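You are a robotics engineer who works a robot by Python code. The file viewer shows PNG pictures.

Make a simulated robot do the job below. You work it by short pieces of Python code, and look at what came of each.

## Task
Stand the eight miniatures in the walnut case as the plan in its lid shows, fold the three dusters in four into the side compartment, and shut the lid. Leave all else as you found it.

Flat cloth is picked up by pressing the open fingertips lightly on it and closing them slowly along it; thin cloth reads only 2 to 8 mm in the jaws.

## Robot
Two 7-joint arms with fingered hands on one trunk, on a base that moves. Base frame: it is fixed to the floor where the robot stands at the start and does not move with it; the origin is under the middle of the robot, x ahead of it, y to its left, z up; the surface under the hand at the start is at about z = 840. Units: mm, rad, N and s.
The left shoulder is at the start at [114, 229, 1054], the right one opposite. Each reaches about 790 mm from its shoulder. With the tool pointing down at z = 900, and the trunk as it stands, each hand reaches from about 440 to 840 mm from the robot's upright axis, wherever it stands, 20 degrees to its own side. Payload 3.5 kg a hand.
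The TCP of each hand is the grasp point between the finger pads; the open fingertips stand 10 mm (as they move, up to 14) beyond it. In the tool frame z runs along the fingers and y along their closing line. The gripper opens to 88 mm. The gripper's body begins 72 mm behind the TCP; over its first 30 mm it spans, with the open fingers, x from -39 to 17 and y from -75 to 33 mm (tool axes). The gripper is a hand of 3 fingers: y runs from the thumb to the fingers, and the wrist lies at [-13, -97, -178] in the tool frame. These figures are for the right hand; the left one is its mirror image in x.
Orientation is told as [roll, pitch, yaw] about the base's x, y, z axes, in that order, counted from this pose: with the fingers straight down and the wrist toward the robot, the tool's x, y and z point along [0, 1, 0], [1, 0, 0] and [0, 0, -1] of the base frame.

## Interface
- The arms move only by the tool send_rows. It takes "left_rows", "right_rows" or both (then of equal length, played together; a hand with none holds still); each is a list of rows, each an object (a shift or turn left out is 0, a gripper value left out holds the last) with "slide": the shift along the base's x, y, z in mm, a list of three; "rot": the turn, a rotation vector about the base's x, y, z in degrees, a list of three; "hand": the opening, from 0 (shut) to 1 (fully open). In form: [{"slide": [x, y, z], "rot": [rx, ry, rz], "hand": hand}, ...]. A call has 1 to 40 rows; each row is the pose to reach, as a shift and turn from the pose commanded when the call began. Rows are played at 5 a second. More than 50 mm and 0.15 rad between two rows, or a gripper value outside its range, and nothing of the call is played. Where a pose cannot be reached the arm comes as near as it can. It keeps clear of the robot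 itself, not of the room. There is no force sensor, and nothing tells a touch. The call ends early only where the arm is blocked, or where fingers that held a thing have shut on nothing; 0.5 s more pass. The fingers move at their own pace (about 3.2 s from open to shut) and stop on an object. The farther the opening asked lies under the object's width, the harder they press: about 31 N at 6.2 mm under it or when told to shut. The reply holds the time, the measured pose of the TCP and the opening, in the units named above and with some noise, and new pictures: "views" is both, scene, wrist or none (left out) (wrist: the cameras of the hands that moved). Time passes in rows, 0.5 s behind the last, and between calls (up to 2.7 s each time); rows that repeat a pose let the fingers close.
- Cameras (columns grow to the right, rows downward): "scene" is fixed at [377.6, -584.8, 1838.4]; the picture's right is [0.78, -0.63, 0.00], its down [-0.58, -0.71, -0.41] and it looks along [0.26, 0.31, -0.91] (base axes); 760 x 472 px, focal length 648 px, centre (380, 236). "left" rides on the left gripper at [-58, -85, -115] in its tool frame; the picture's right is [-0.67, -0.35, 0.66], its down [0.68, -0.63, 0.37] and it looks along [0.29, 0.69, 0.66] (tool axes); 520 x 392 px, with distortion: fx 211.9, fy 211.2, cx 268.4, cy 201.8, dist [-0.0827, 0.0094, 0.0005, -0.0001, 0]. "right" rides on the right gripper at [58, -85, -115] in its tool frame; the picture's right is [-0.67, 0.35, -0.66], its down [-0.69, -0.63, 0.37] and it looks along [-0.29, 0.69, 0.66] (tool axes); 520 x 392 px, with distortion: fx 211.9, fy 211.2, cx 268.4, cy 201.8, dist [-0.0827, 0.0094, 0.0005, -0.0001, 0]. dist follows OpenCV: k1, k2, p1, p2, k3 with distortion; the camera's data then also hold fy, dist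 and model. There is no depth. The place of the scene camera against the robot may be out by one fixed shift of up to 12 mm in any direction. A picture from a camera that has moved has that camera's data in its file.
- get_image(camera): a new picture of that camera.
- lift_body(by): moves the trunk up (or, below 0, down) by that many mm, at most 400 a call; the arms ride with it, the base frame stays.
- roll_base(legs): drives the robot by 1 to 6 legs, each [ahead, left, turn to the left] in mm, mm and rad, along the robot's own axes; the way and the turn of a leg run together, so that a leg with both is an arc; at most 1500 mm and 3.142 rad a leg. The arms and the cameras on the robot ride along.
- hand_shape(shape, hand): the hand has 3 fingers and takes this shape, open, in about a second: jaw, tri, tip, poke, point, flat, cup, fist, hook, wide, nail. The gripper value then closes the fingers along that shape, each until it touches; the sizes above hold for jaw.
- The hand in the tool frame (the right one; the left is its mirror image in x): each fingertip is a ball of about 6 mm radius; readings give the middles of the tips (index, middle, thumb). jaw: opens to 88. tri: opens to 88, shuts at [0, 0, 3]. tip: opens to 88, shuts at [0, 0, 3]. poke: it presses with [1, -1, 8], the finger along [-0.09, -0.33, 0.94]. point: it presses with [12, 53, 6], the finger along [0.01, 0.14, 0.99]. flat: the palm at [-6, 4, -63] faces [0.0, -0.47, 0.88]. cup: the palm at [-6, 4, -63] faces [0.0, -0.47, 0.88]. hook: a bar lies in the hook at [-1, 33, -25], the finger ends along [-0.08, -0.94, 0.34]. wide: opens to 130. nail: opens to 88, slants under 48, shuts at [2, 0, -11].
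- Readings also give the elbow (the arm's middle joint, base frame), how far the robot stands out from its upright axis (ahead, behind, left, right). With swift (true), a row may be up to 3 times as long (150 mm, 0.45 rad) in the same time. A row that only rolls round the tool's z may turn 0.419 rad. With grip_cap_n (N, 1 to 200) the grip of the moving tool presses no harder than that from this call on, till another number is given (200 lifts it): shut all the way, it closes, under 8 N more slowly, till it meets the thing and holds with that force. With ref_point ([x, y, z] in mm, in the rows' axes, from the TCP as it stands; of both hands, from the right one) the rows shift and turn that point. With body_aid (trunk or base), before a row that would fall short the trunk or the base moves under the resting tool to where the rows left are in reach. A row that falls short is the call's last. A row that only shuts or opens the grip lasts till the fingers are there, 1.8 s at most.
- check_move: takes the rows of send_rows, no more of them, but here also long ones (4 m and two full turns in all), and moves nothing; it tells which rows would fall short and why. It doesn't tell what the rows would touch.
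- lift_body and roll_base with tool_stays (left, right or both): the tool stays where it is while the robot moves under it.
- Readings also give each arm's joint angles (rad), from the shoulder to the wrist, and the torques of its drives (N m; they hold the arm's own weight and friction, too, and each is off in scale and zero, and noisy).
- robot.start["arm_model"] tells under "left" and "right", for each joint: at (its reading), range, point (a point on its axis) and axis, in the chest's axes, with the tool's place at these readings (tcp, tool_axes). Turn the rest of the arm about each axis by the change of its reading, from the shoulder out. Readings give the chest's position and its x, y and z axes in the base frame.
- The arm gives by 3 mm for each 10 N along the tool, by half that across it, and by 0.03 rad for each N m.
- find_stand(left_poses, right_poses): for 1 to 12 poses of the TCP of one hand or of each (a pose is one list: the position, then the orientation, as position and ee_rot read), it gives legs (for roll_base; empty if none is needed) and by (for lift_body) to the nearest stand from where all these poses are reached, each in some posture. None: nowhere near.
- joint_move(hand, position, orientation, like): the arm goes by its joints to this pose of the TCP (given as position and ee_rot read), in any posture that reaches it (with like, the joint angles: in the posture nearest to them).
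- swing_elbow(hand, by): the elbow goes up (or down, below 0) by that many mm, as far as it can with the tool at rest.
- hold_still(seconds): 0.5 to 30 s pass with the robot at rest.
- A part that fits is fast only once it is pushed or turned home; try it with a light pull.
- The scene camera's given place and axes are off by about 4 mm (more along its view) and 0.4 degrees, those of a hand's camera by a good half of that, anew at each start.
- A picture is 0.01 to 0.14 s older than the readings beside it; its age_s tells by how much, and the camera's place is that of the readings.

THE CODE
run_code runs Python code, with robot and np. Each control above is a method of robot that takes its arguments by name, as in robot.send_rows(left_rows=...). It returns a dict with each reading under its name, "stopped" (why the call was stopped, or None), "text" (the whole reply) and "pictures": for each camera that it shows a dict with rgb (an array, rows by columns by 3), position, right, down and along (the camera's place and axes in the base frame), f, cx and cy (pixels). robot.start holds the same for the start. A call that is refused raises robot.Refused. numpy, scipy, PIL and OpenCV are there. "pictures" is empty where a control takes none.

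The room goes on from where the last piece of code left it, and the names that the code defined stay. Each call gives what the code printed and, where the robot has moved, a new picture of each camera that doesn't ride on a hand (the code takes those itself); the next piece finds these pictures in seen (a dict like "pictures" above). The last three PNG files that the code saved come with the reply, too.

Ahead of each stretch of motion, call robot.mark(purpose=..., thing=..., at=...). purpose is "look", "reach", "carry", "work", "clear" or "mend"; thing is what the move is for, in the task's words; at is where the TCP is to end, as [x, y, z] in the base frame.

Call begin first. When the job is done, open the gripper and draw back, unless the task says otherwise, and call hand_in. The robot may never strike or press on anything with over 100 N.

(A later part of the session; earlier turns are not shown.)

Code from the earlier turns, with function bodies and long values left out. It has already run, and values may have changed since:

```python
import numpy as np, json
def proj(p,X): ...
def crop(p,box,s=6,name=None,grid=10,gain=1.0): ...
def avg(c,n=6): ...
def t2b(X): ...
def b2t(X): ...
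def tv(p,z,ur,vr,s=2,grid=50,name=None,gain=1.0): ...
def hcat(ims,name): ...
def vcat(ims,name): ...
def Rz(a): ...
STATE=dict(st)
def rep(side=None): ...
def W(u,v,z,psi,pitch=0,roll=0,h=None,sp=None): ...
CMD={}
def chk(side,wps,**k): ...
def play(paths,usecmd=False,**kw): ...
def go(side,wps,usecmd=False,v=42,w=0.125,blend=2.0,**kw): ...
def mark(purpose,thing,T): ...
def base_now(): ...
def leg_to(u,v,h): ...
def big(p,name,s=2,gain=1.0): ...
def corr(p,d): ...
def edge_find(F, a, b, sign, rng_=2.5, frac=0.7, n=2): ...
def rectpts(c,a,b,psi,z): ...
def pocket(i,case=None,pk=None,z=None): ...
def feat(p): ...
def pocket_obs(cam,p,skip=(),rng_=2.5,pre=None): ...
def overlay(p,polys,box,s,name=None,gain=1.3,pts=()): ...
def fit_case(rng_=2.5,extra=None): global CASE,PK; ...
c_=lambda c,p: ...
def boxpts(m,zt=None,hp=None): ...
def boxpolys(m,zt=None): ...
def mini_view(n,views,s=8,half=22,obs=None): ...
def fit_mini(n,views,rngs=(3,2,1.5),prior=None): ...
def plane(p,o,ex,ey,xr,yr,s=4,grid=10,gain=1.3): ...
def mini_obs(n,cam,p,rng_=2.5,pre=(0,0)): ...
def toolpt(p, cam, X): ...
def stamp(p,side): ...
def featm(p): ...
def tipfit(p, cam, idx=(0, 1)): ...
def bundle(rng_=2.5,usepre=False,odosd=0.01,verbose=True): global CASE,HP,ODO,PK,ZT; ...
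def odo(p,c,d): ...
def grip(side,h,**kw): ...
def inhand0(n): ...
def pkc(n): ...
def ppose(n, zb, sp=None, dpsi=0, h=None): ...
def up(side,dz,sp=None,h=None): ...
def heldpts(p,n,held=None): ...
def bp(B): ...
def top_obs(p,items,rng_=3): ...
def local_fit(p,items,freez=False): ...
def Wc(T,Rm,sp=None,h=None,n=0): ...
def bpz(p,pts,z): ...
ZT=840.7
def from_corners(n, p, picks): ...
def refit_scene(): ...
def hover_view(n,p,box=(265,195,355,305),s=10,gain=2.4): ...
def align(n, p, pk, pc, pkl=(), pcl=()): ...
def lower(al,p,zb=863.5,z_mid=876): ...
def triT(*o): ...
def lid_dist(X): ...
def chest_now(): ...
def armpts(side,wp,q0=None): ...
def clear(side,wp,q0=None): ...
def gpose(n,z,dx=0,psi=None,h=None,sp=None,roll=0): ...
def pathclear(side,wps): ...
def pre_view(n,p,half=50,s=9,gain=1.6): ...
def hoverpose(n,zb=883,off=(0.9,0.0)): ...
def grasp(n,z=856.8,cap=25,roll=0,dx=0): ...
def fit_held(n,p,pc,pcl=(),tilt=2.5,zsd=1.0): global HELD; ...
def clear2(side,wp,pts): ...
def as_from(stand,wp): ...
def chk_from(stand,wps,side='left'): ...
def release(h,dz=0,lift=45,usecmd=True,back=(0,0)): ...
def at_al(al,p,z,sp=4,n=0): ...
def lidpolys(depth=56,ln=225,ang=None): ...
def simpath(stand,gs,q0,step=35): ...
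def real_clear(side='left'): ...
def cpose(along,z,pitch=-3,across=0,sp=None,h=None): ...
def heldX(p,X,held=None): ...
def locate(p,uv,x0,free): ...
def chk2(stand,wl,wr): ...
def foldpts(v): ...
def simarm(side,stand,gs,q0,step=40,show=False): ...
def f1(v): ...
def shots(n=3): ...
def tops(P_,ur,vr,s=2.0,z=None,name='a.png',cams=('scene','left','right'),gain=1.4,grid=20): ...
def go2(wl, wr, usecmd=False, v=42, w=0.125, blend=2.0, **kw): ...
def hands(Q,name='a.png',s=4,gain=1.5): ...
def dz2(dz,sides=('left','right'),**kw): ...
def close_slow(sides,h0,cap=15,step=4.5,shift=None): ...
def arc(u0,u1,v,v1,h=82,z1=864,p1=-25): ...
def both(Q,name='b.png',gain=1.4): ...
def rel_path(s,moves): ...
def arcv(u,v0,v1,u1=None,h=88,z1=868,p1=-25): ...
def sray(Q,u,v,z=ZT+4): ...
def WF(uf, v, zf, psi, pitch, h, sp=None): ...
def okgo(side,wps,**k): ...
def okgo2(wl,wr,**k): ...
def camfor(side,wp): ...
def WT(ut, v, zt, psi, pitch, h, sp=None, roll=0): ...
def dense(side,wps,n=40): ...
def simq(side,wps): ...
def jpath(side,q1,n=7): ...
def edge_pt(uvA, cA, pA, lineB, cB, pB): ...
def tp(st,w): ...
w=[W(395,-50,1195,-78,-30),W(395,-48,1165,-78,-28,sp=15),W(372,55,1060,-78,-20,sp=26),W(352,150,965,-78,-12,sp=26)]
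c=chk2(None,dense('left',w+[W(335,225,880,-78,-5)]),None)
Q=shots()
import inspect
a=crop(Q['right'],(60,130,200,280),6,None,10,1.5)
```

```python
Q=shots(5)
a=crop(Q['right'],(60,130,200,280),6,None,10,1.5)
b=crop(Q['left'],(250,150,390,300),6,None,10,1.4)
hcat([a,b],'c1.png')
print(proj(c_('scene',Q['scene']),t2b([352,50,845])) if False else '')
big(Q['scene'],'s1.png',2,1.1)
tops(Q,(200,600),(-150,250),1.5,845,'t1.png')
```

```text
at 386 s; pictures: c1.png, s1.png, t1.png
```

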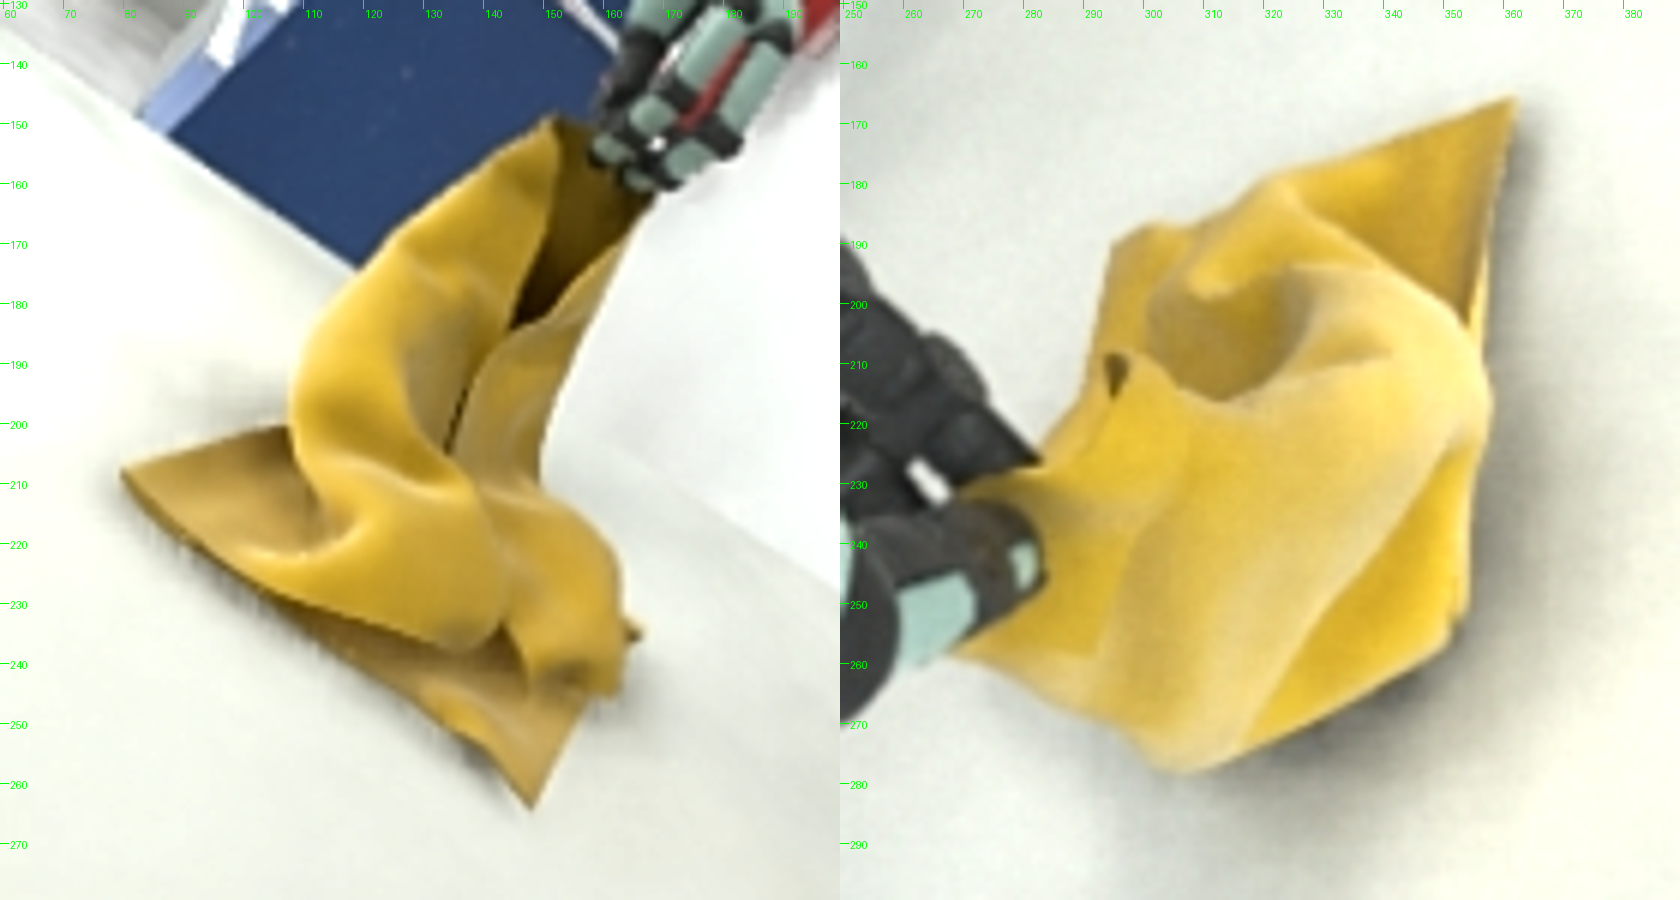

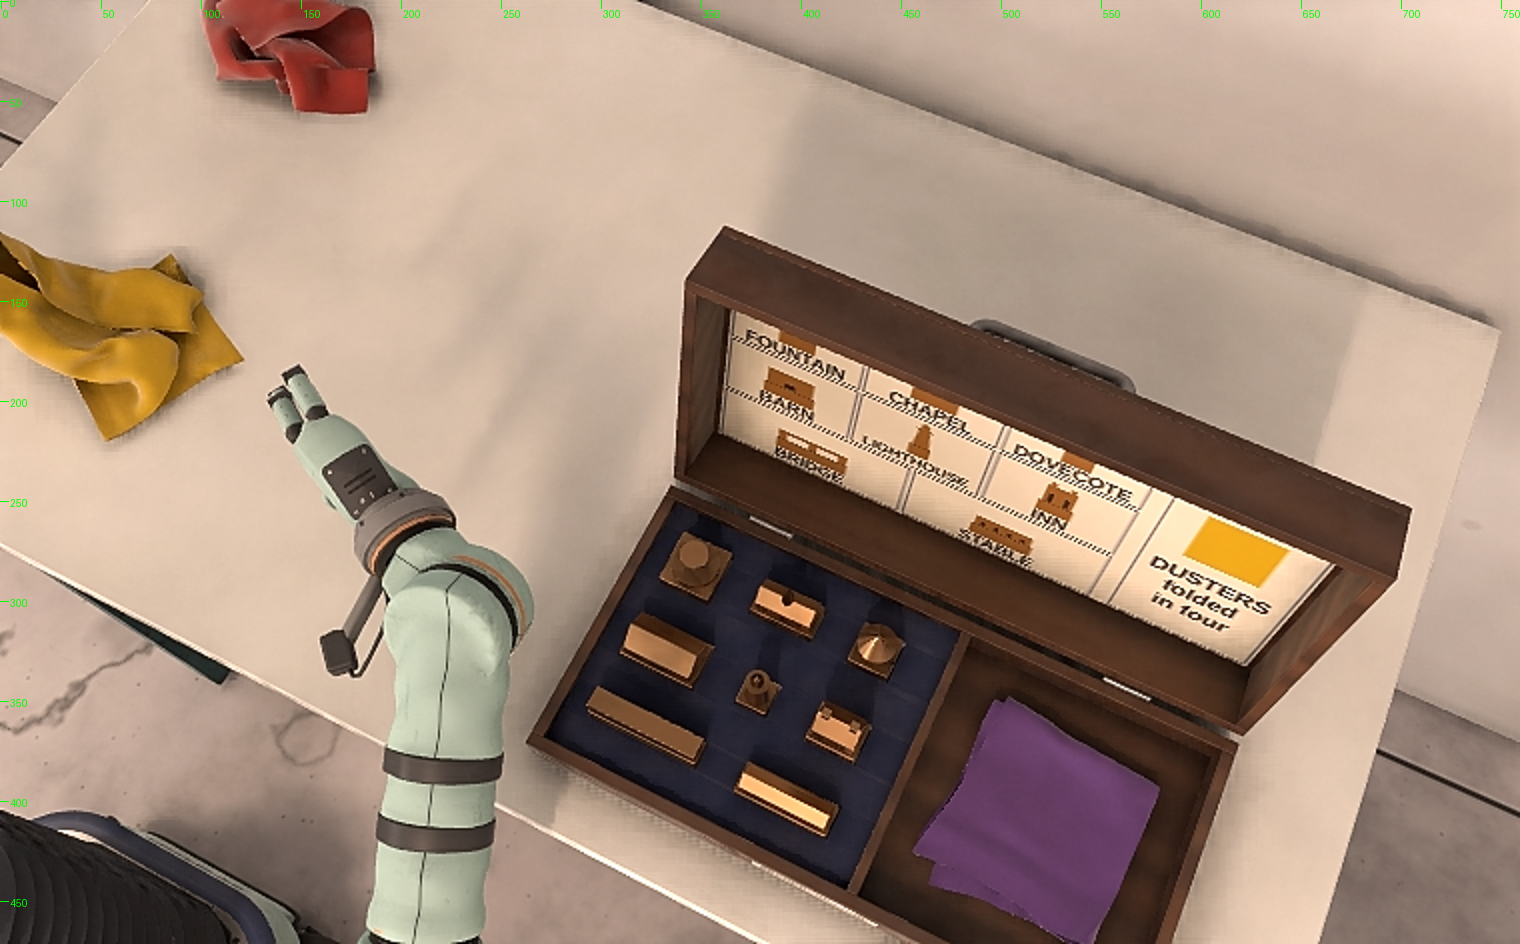

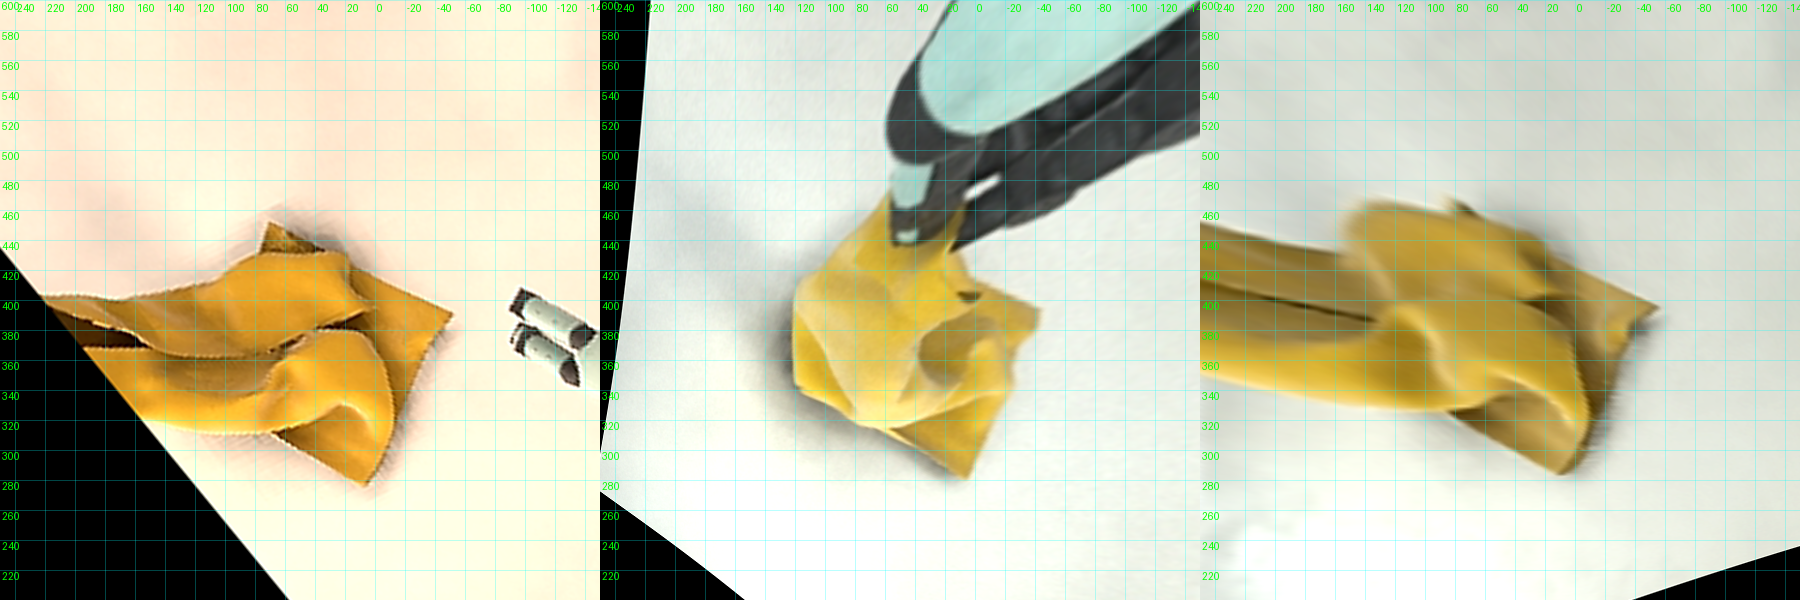

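```python
ps=avg('scene',10); pr=avg('right',10); pl=avg('left',10)
crop(ps,(0,105,135,230),9,'c1.png',10,1.15)
crop(pr,(70,140,180,270),9,'c2.png',10,1.7)
crop(pl,(260,155,375,290),8,'c3.png',10,1.3)
```

```text
at 386 s; pictures: c1.png, c2.png, c3.png
```

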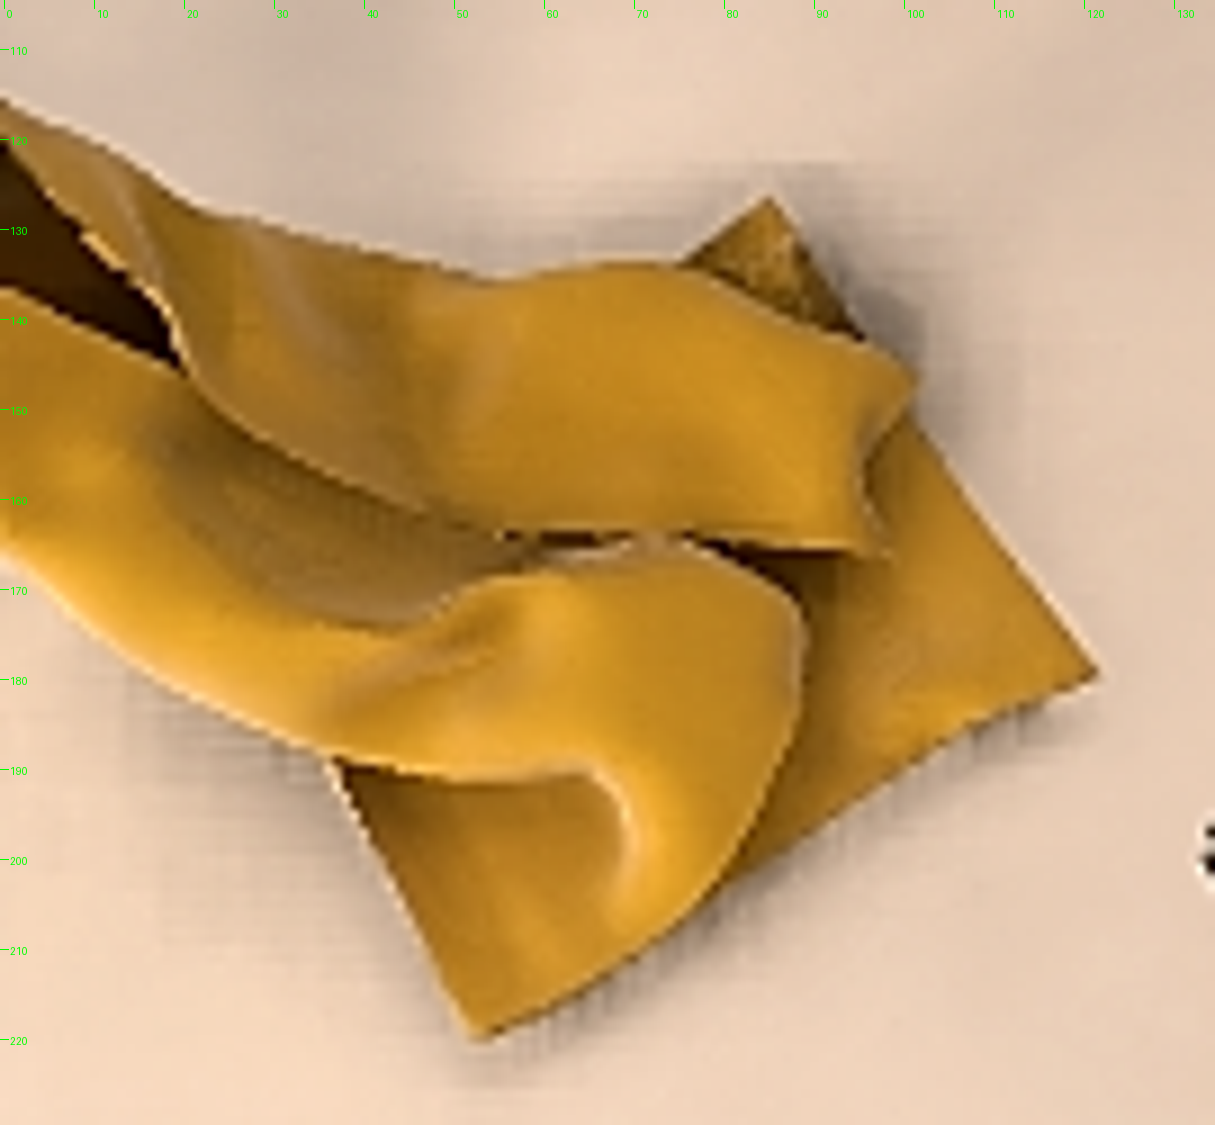

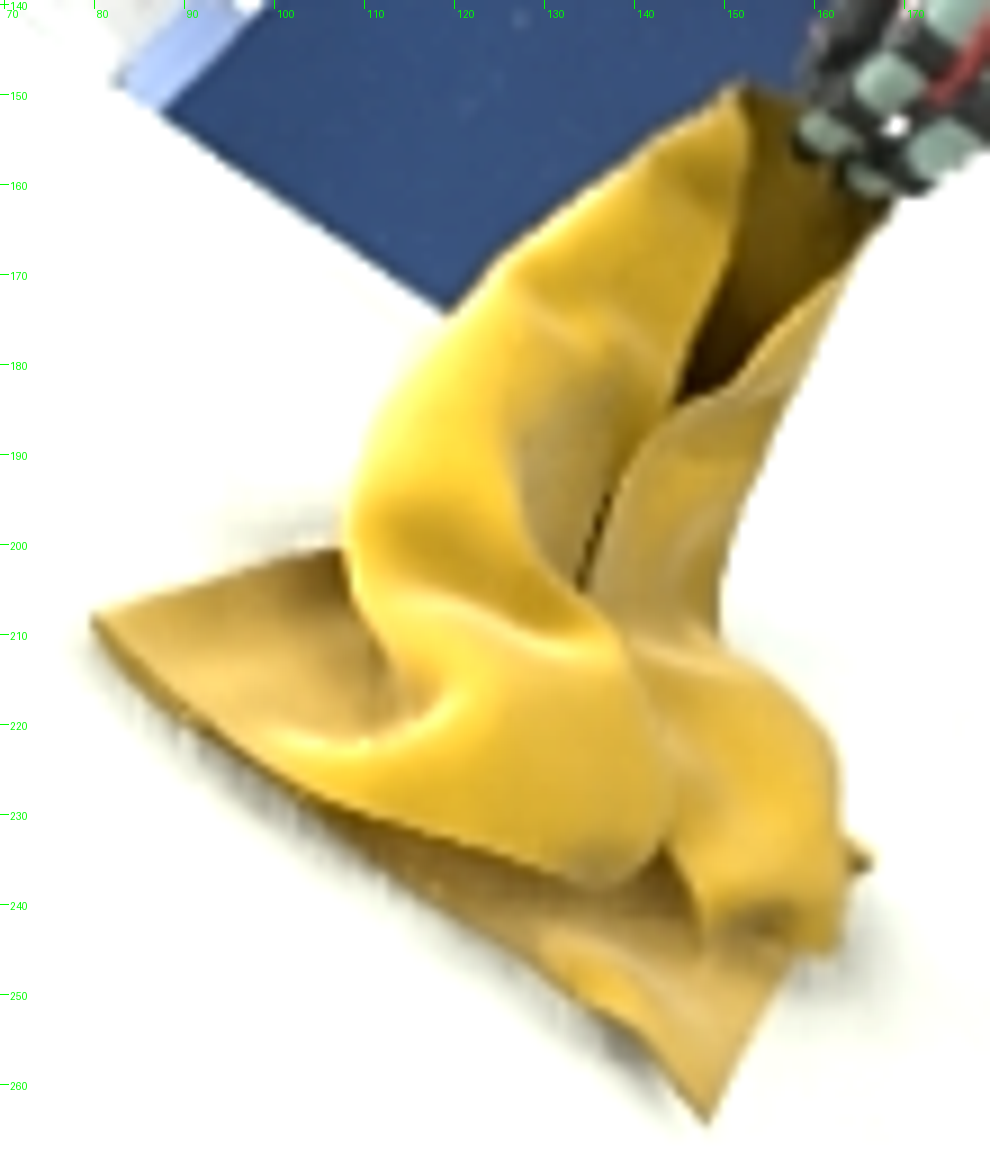

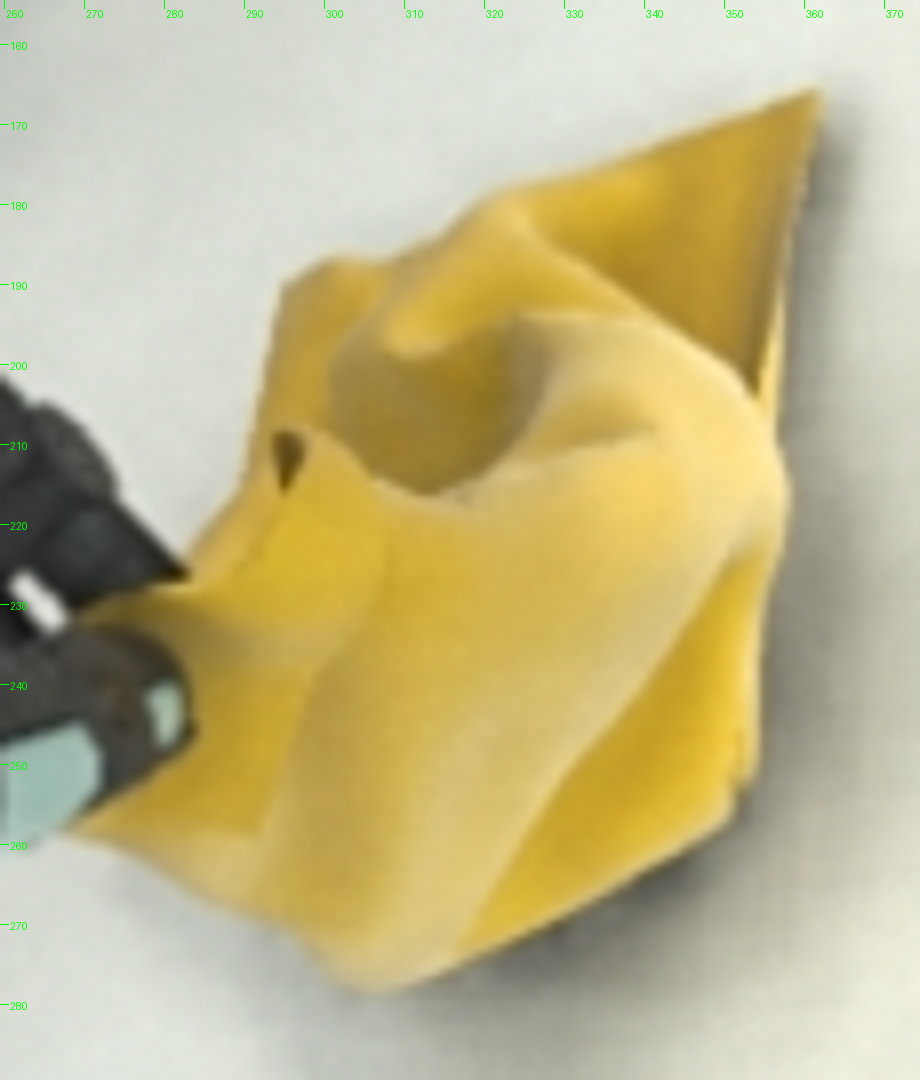

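```python
for n,a,b in [('M',(121.5,179.5),(148,264)),('lobeN',(52.5,220),(79.8,208)),('lobeF',(85,126.5),(166.5,235.5)),('K',(98.5,166),(147.8,244)),('humpF',(102,146.5),(162,245)),('hump',(95,157),(154,241)),('Jroll',(89,173),(138,238))]:
    print(n,triT(('scene',ps,a),('right',pr,b)))
```

```text
M (array([392.4, -54.9, 846.9]), [1.6, 1.6])
lobeN (array([278.7,   4.2, 848.7]), [2.1, 2.7])
lobeF (array([452.2,  62.3, 852.6]), [2.1, 1.7])
K (array([395.7,  -6.1, 851.5]), [1.5, 1.4])
humpF (array([429.8,  11.1, 853. ]), [1.1, 1.0])
hump (array([407.1,   6.7, 855.7]), [1.9, 1.7])
Jroll (array([378. ,   1.8, 849.5]), [1.7, 1.6])
at 386 s; pictures: none, as the robot has not moved
```

```python
wps=[W(370,-90,965,42,-22,h=48),WT(385,2,895,28,-5,46)]
print(chk2(None,None,dense('right',wps)))
print(simq('right',wps))
```

```text
ok
   [ 351. -145.  982.] [ 0.96  0.83  0.02  1.88  1.76 -1.42  0.24] 0.0 [  63. -387.  886.]
   [399. -16. 920.] [ 1.39  0.67 -0.59  1.65  1.36 -1.59  0.9 ] 0.0 [ 146. -300.  947.]
   [411.  16. 901.] [ 1.5   0.59 -0.72  1.49  1.35 -1.6   1.  ] 0.0 [ 161. -265.  965.]
None
at 386 s; pictures: scene
```

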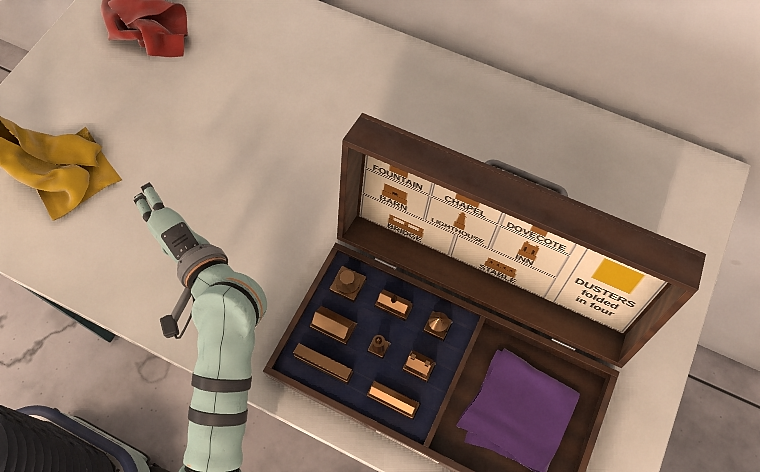

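```python
for wps in ([W(370,-110,1000,55,-18,h=48),W(400,-20,940,36,-6,h=46),WT(385,2,895,28,-5,46)],
            [W(380,-100,985,50,-12,h=48),WT(385,2,895,28,-5,46)]):
    print(chk2(None,None,dense('right',wps)))
    simq('right',wps)
```

```text
ok
   [ 354. -152. 1003.] [ 1.09  0.85  0.01  1.72  1.98 -1.61  0.16] 0.0 [  86. -381.  914.]
   [394. -38. 951.] [ 1.44  0.75 -0.55  1.61  1.58 -1.61  0.73] 0.0 [ 146. -316.  971.]
   [411.  16. 901.] [ 1.52  0.61 -0.78  1.49  1.36 -1.56  1.01] 0.0 [ 162. -270.  974.]
ok
   [ 353. -162.  996.] [ 1.05  0.86  0.04  1.74  1.96 -1.59  0.17] 0.0 [  78. -386.  907.]
   [394. -48. 947.] [ 1.41  0.76 -0.53  1.62  1.59 -1.59  0.69] 0.0 [ 141. -324.  966.]
   [411.  16. 901.] [ 1.52  0.61 -0.77  1.49  1.36 -1.57  1.01] 0.0 [ 162. -269.  973.]
at 386 s; pictures: scene
```

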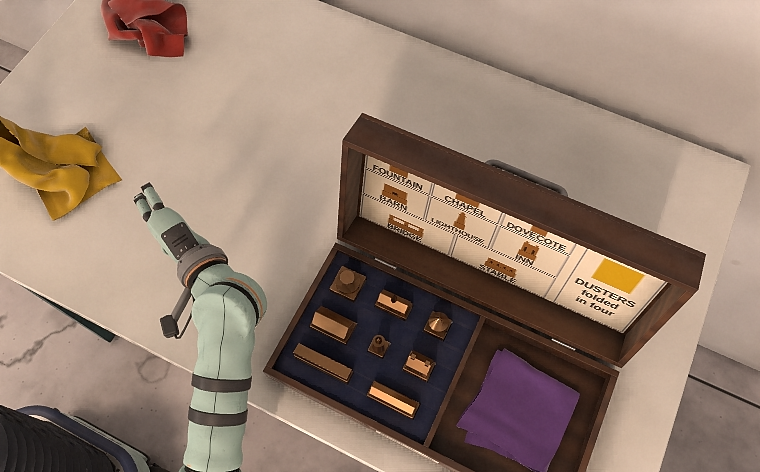

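```python
mark('reach','yellow duster',(411,14,895))
wps=[W(370,-110,1000,55,-18,h=48),W(400,-20,940,36,-6,h=46),WT(385,0,890,28,-5,46)]
okgo('right',wps)
rep()
ps=avg('scene',6); pr=avg('right',6); pl=avg('left',6)
Q=dict(scene=ps,left=pl,right=pr)
hcat([crop(pr,(140,150,340,350),4,None,20,1.4),crop(pl,(230,120,430,320),4,None,20,1.3)],'c1.png')
crop(ps,(0,90,170,240),6,'c2.png',10,1.15)
```

```text
right T [411.3  13.2 895.3] roll,pitch,psi [ 0.1 -5.3 28.1] w 46.4 q [ 1.75  0.78 -1.17  1.53  1.46 -1.25  1.08] elbT [ 161. -294. 1043.]
t 388.7 stopped None
left T [352.1 151.  965.2] roll,pitch,psi [ -0.1 -12.1 -78.1] w 6.8 q [ 1.37  0.87 -0.41  1.52  2.24 -1.71 -0.  ] elbT [131. 422. 972.]
right T [411.3  13.2 895.3] roll,pitch,psi [ 0.1 -5.3 28.1] w 46.4 q [ 1.75  0.78 -1.17  1.53  1.46 -1.25  1.08] elbT [ 161. -294. 1043.]
t 388.7 stopped None
at 389 s; pictures: scene, c1.png, c2.png
```

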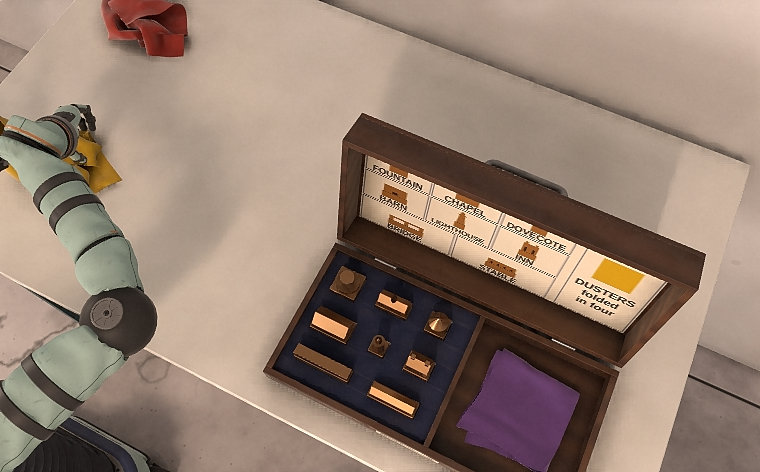

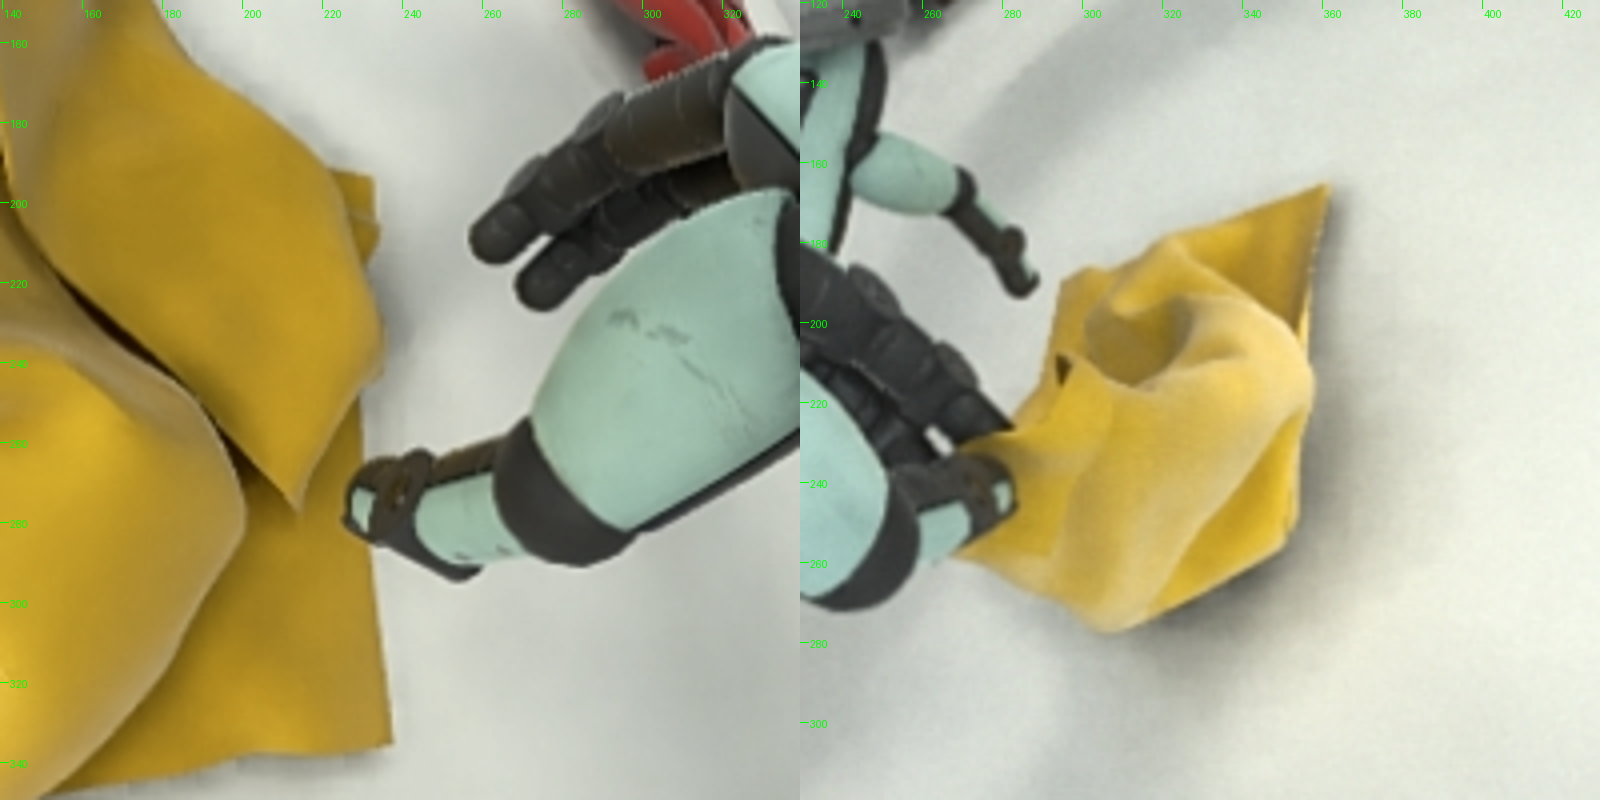

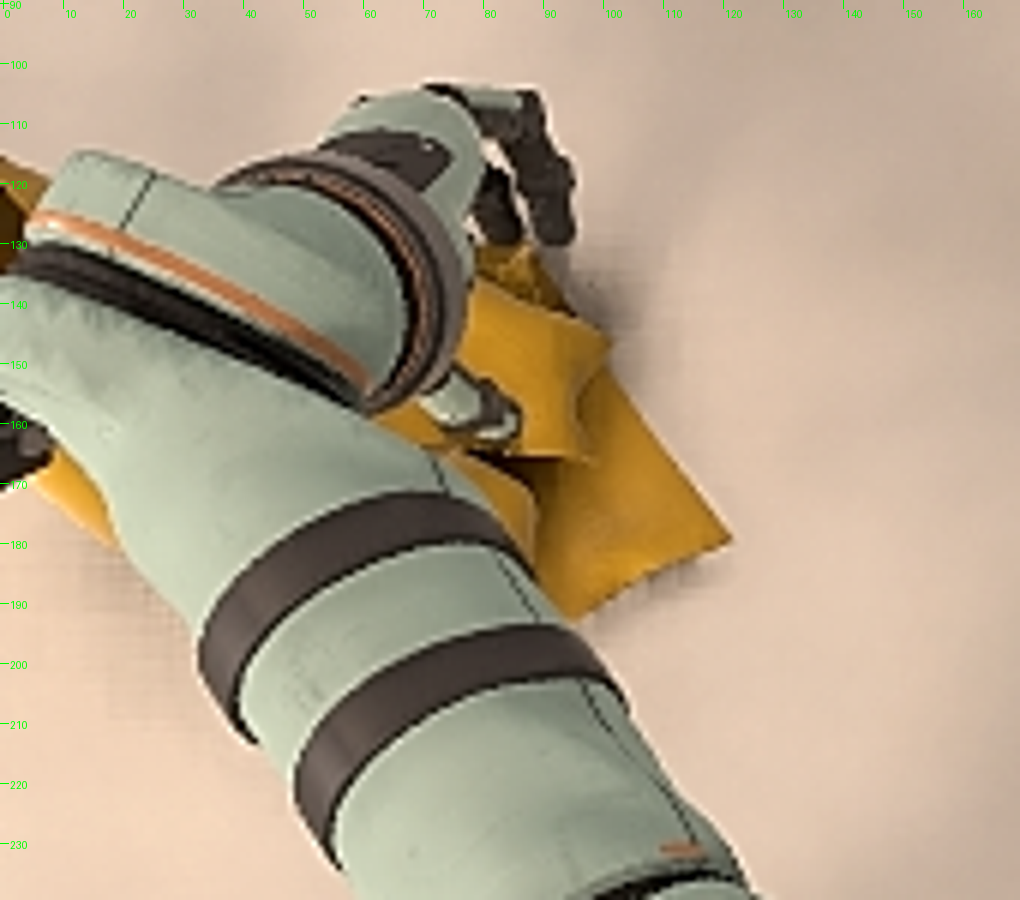

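```python
ps0=Q['scene']
for n,a,b in [('M',(121.5,179.5),(237.5,334.5)),('K',(98.5,166),(213.7,277.5)),('humpF',(102,146.5),(235,241)),('lobeF',(85,126.5),(232.7,193.5)),('hump',(95,157),(222,259))]:
    print(n,triT(('scene',ps,a),('right',pr,b)))
tv(c_('right',pr),852,(330,480),(-70,90),6,10,'t1.png',1.5)
```

```text
M (array([393.9, -50.4, 845.3]), [1.7, 4.0])
K (array([396.6,  -1. , 848.5]), [1.2, 2.6])
humpF (array([431.8,  17.1, 849.9]), [1.6, 3.0])
lobeF (array([447.4,  59.9, 861.2]), [1.0, 1.7])
hump (array([405.8,   9.2, 857.1]), [1.0, 2.3])
at 389 s; pictures: t1.png
```

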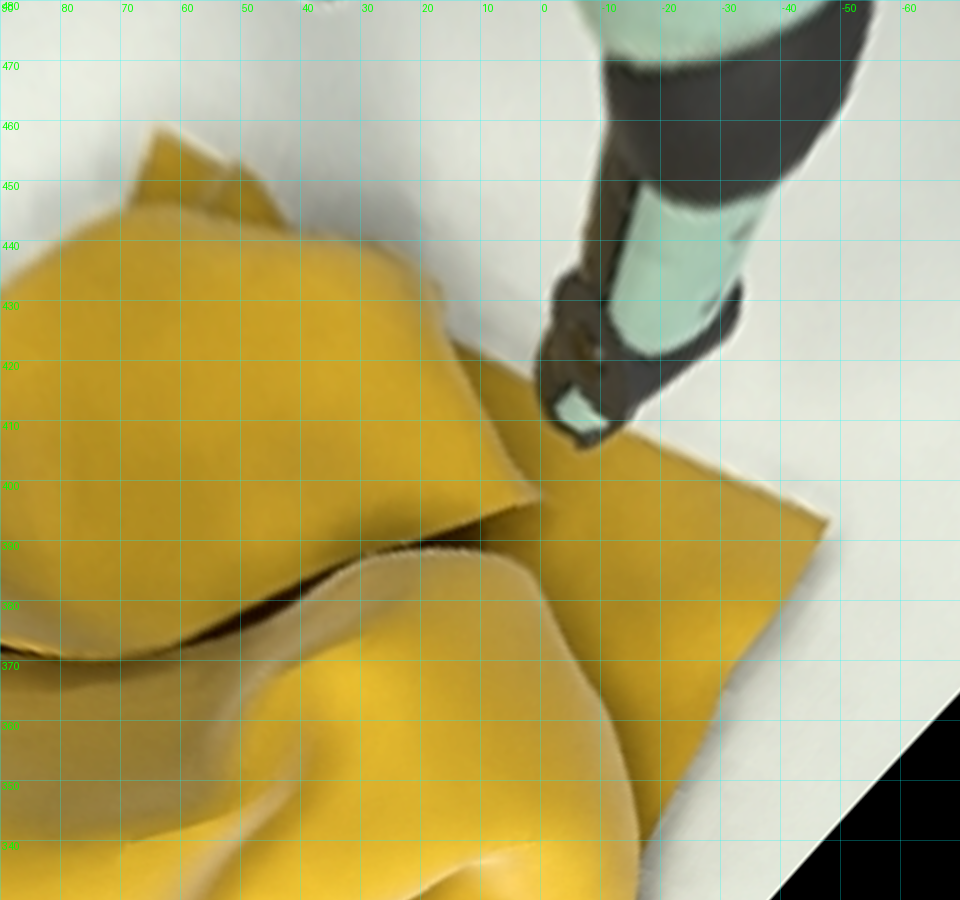

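```python
wps=[WF(413,28,880,58,-3.5,32),WF(412,30,853.5,64,-3.5,31,sp=14)]
print(chk2(None,None,dense('right',wps)))
okgo('right',wps)
print([b2t(x).round(1) for x in np.array(STATE['right_fingertips']).reshape(-1,3)])
pr=avg('right',6); pl=avg('left',6)
hcat([crop(pr,(180,170,340,330),5,None,20,1.5),crop(pl,(240,150,400,310),5,None,20,1.3)],'c1.png')
```

```text
ok
right T [402.8  10.2 855. ] roll,pitch,psi [ 0.  -3.5 63.9] w 30.9 q [ 1.59  0.72 -1.01  1.32  1.9  -1.2   0.05] elbT [ 159. -293.  997.]
t 390.9 stopped None
[array([13.4, 17.3,  4.1]), array([ 0.8, 23.1,  2.9]), array([ -9.8, -19.6,   1.4])]
at 391 s; pictures: scene, c1.png
```

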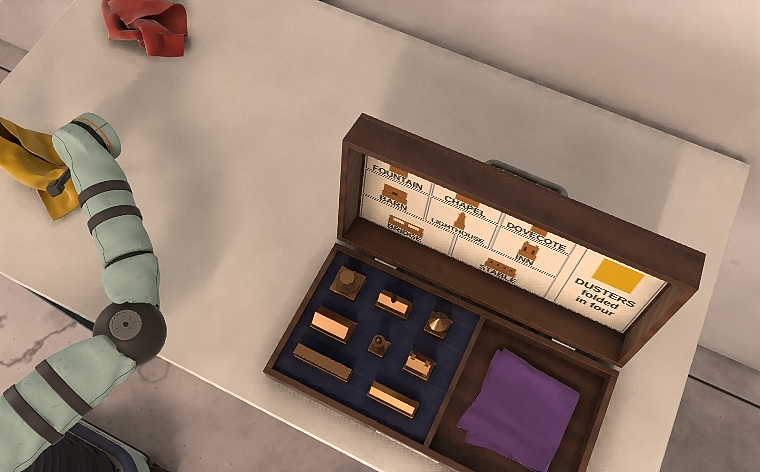

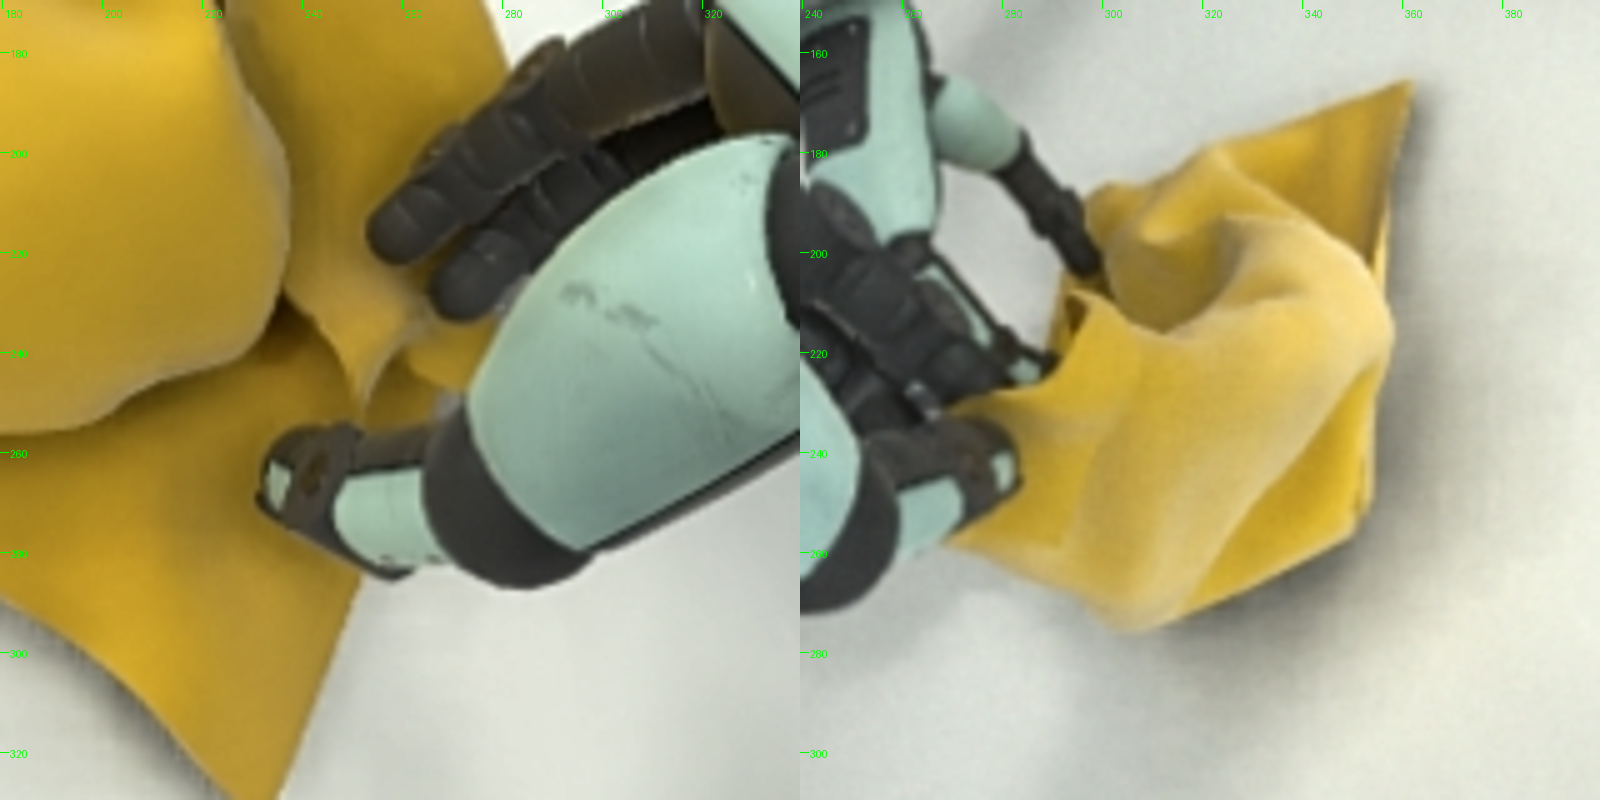

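```python
mark('work','yellow duster',(408,20,885))
d=np.array([np.cos(np.radians(64)),np.sin(np.radians(64)),0])
p,Rm=CMD['right']
hs=[31,27,23,19,15,0]
path=[]
for h in hs:
    s=(31-h)/2*0.7 if h>0 else 8.5
    path.append((p+t2b(d*s+np.array([0,0,-1.5])),Rm,h))
r=play({'right':path},True,grip_cap_n=15); rep()
pr=avg('right',4)
a=crop(pr,(180,170,340,330),5,None,20,1.5)
play({'right':rel_path('right',[((0,0,8),2,0),((3,0,32),2,0)])},True); rep()
pr=avg('right',4); pl=avg('left',4)
hcat([a,crop(pr,(160,150,360,350),4,None,20,1.5)],'c1.png')
crop(pl,(230,140,400,310),5,'c2.png',20,1.3)
```

```text
left T [352.2 151.  965.2] roll,pitch,psi [ -0.1 -12.1 -78.1] w 6.8 q [ 1.37  0.87 -0.41  1.52  2.24 -1.71 -0.  ] elbT [131. 422. 972.]
right T [406.5  17.5 853.8] roll,pitch,psi [ 0.  -3.4 63.9] w 13.4 q [ 1.6   0.7  -1.01  1.28  1.89 -1.2   0.05] elbT [ 162. -285.  996.]
t 392.6 stopped None
left T [352.3 151.  965.1] roll,pitch,psi [ -0.1 -12.1 -78.1] w 6.8 q [ 1.37  0.87 -0.41  1.52  2.24 -1.71 -0.  ] elbT [131. 422. 972.]
right T [409.3  17.9 885.1] roll,pitch,psi [ 0.  -3.4 63.9] w 3.7 q [ 1.66  0.7  -1.    1.26  1.94 -1.26  0.07] elbT [ 164. -282. 1013.]
t 394.4 stopped None
at 395 s; pictures: scene, c1.png, c2.png
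```

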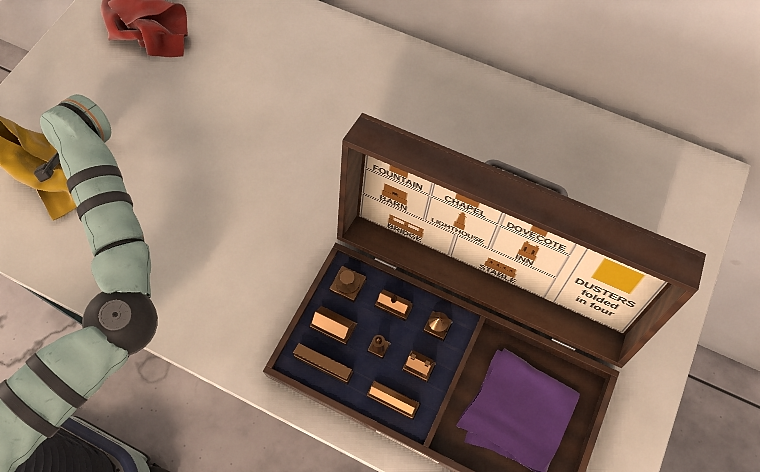

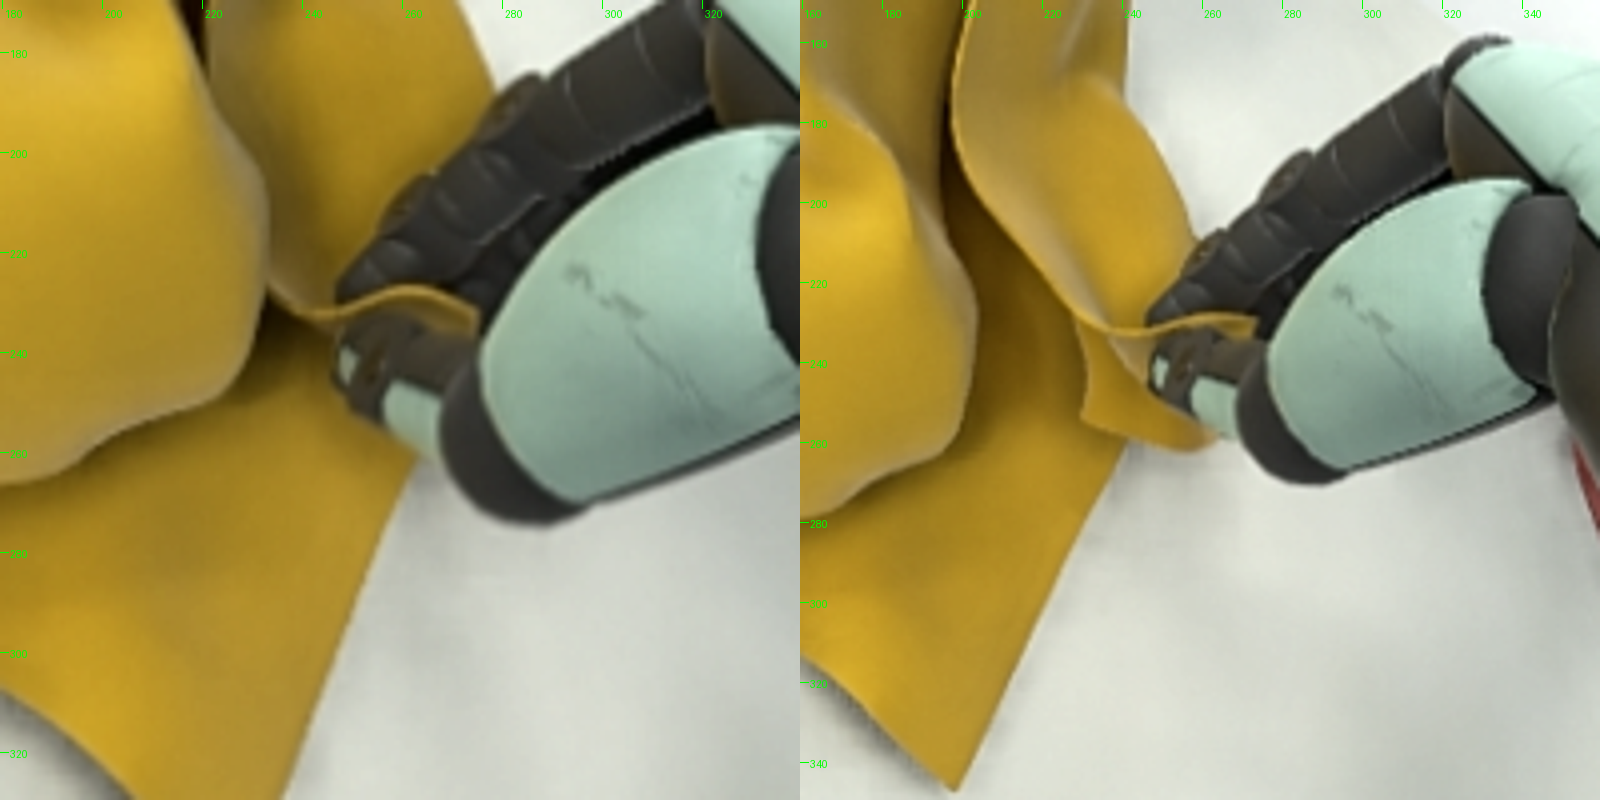

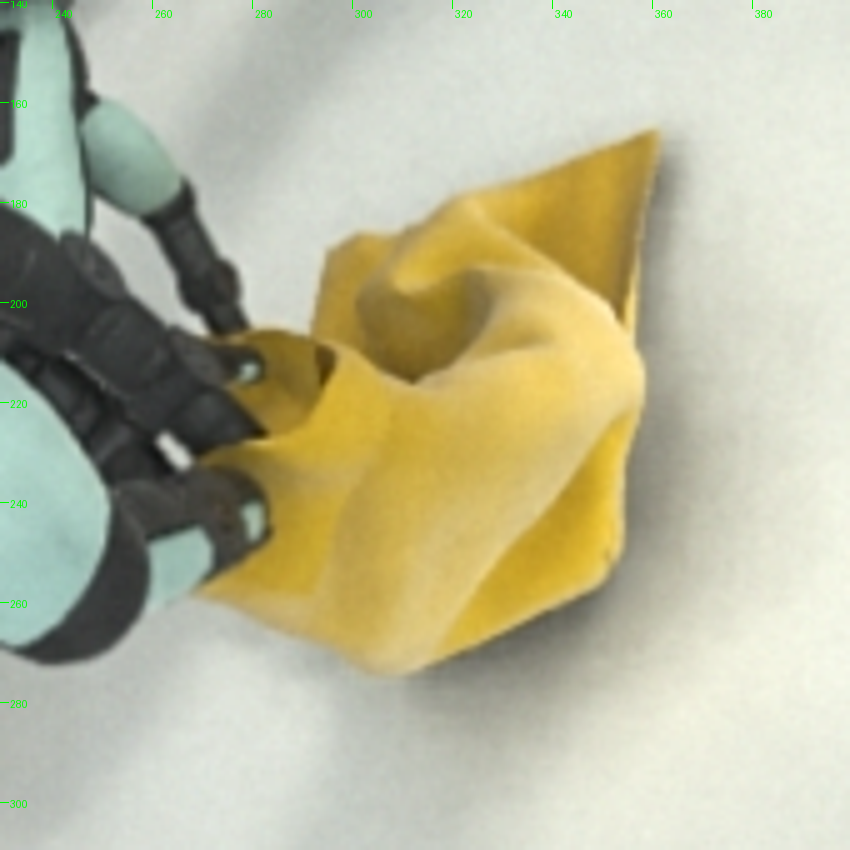

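```python
wl=[W(385,120,1030,-84,-8),W(440,60,1130,-90,-4)]
wr=[W(425,-75,1010,30,-4),W(440,-170,1130,0,-4)]
wl2=[W(400,60,1085,-95,-4),W(290,60,1000,-100,-4),W(360,60,940,-105,-4),W(430,60,860,-105,-4)]
wr2=[W(400,-170,1085,0,-4),W(290,-170,1000,-10,-4),W(360,-170,940,-20,-2),W(430,-170,860,-25,0)]
print(chk2(None,dense('left',wl+wl2),dense('right',wr+wr2)))
simq('left',wl+wl2); simq('right',wr+wr2)
print([j['range'] for j in robot.start['arm_model']['left']['joints']] if 'joints' in robot.start['arm_model']['left'] else robot.start['arm_model']['left'].keys())
```

```text
Traceback (most recent call last):
  File "code203", line 5, in <module>
    print(chk2(None,dense('left',wl+wl2),dense('right',wr+wr2)))
          ~~~~^^^^^^^^^^^^^^^^^^^^^^^^^^^^^^^^^^^^^^^^^^^^^^^^^
  File "code86", line 6, in chk2
    t=robot.check_move(**rows)['text'];return 'ok' if t.startswith('every') else ' | '.join(l[:170] for l in t.split('\n') if 'short' in l)
      ~~~~~~~~~~~~~~~~^^^^^^^^
Refused: give rows for one hand, or as many for the one as for the other
at 395 s; pictures: none, as the robot has not moved
```

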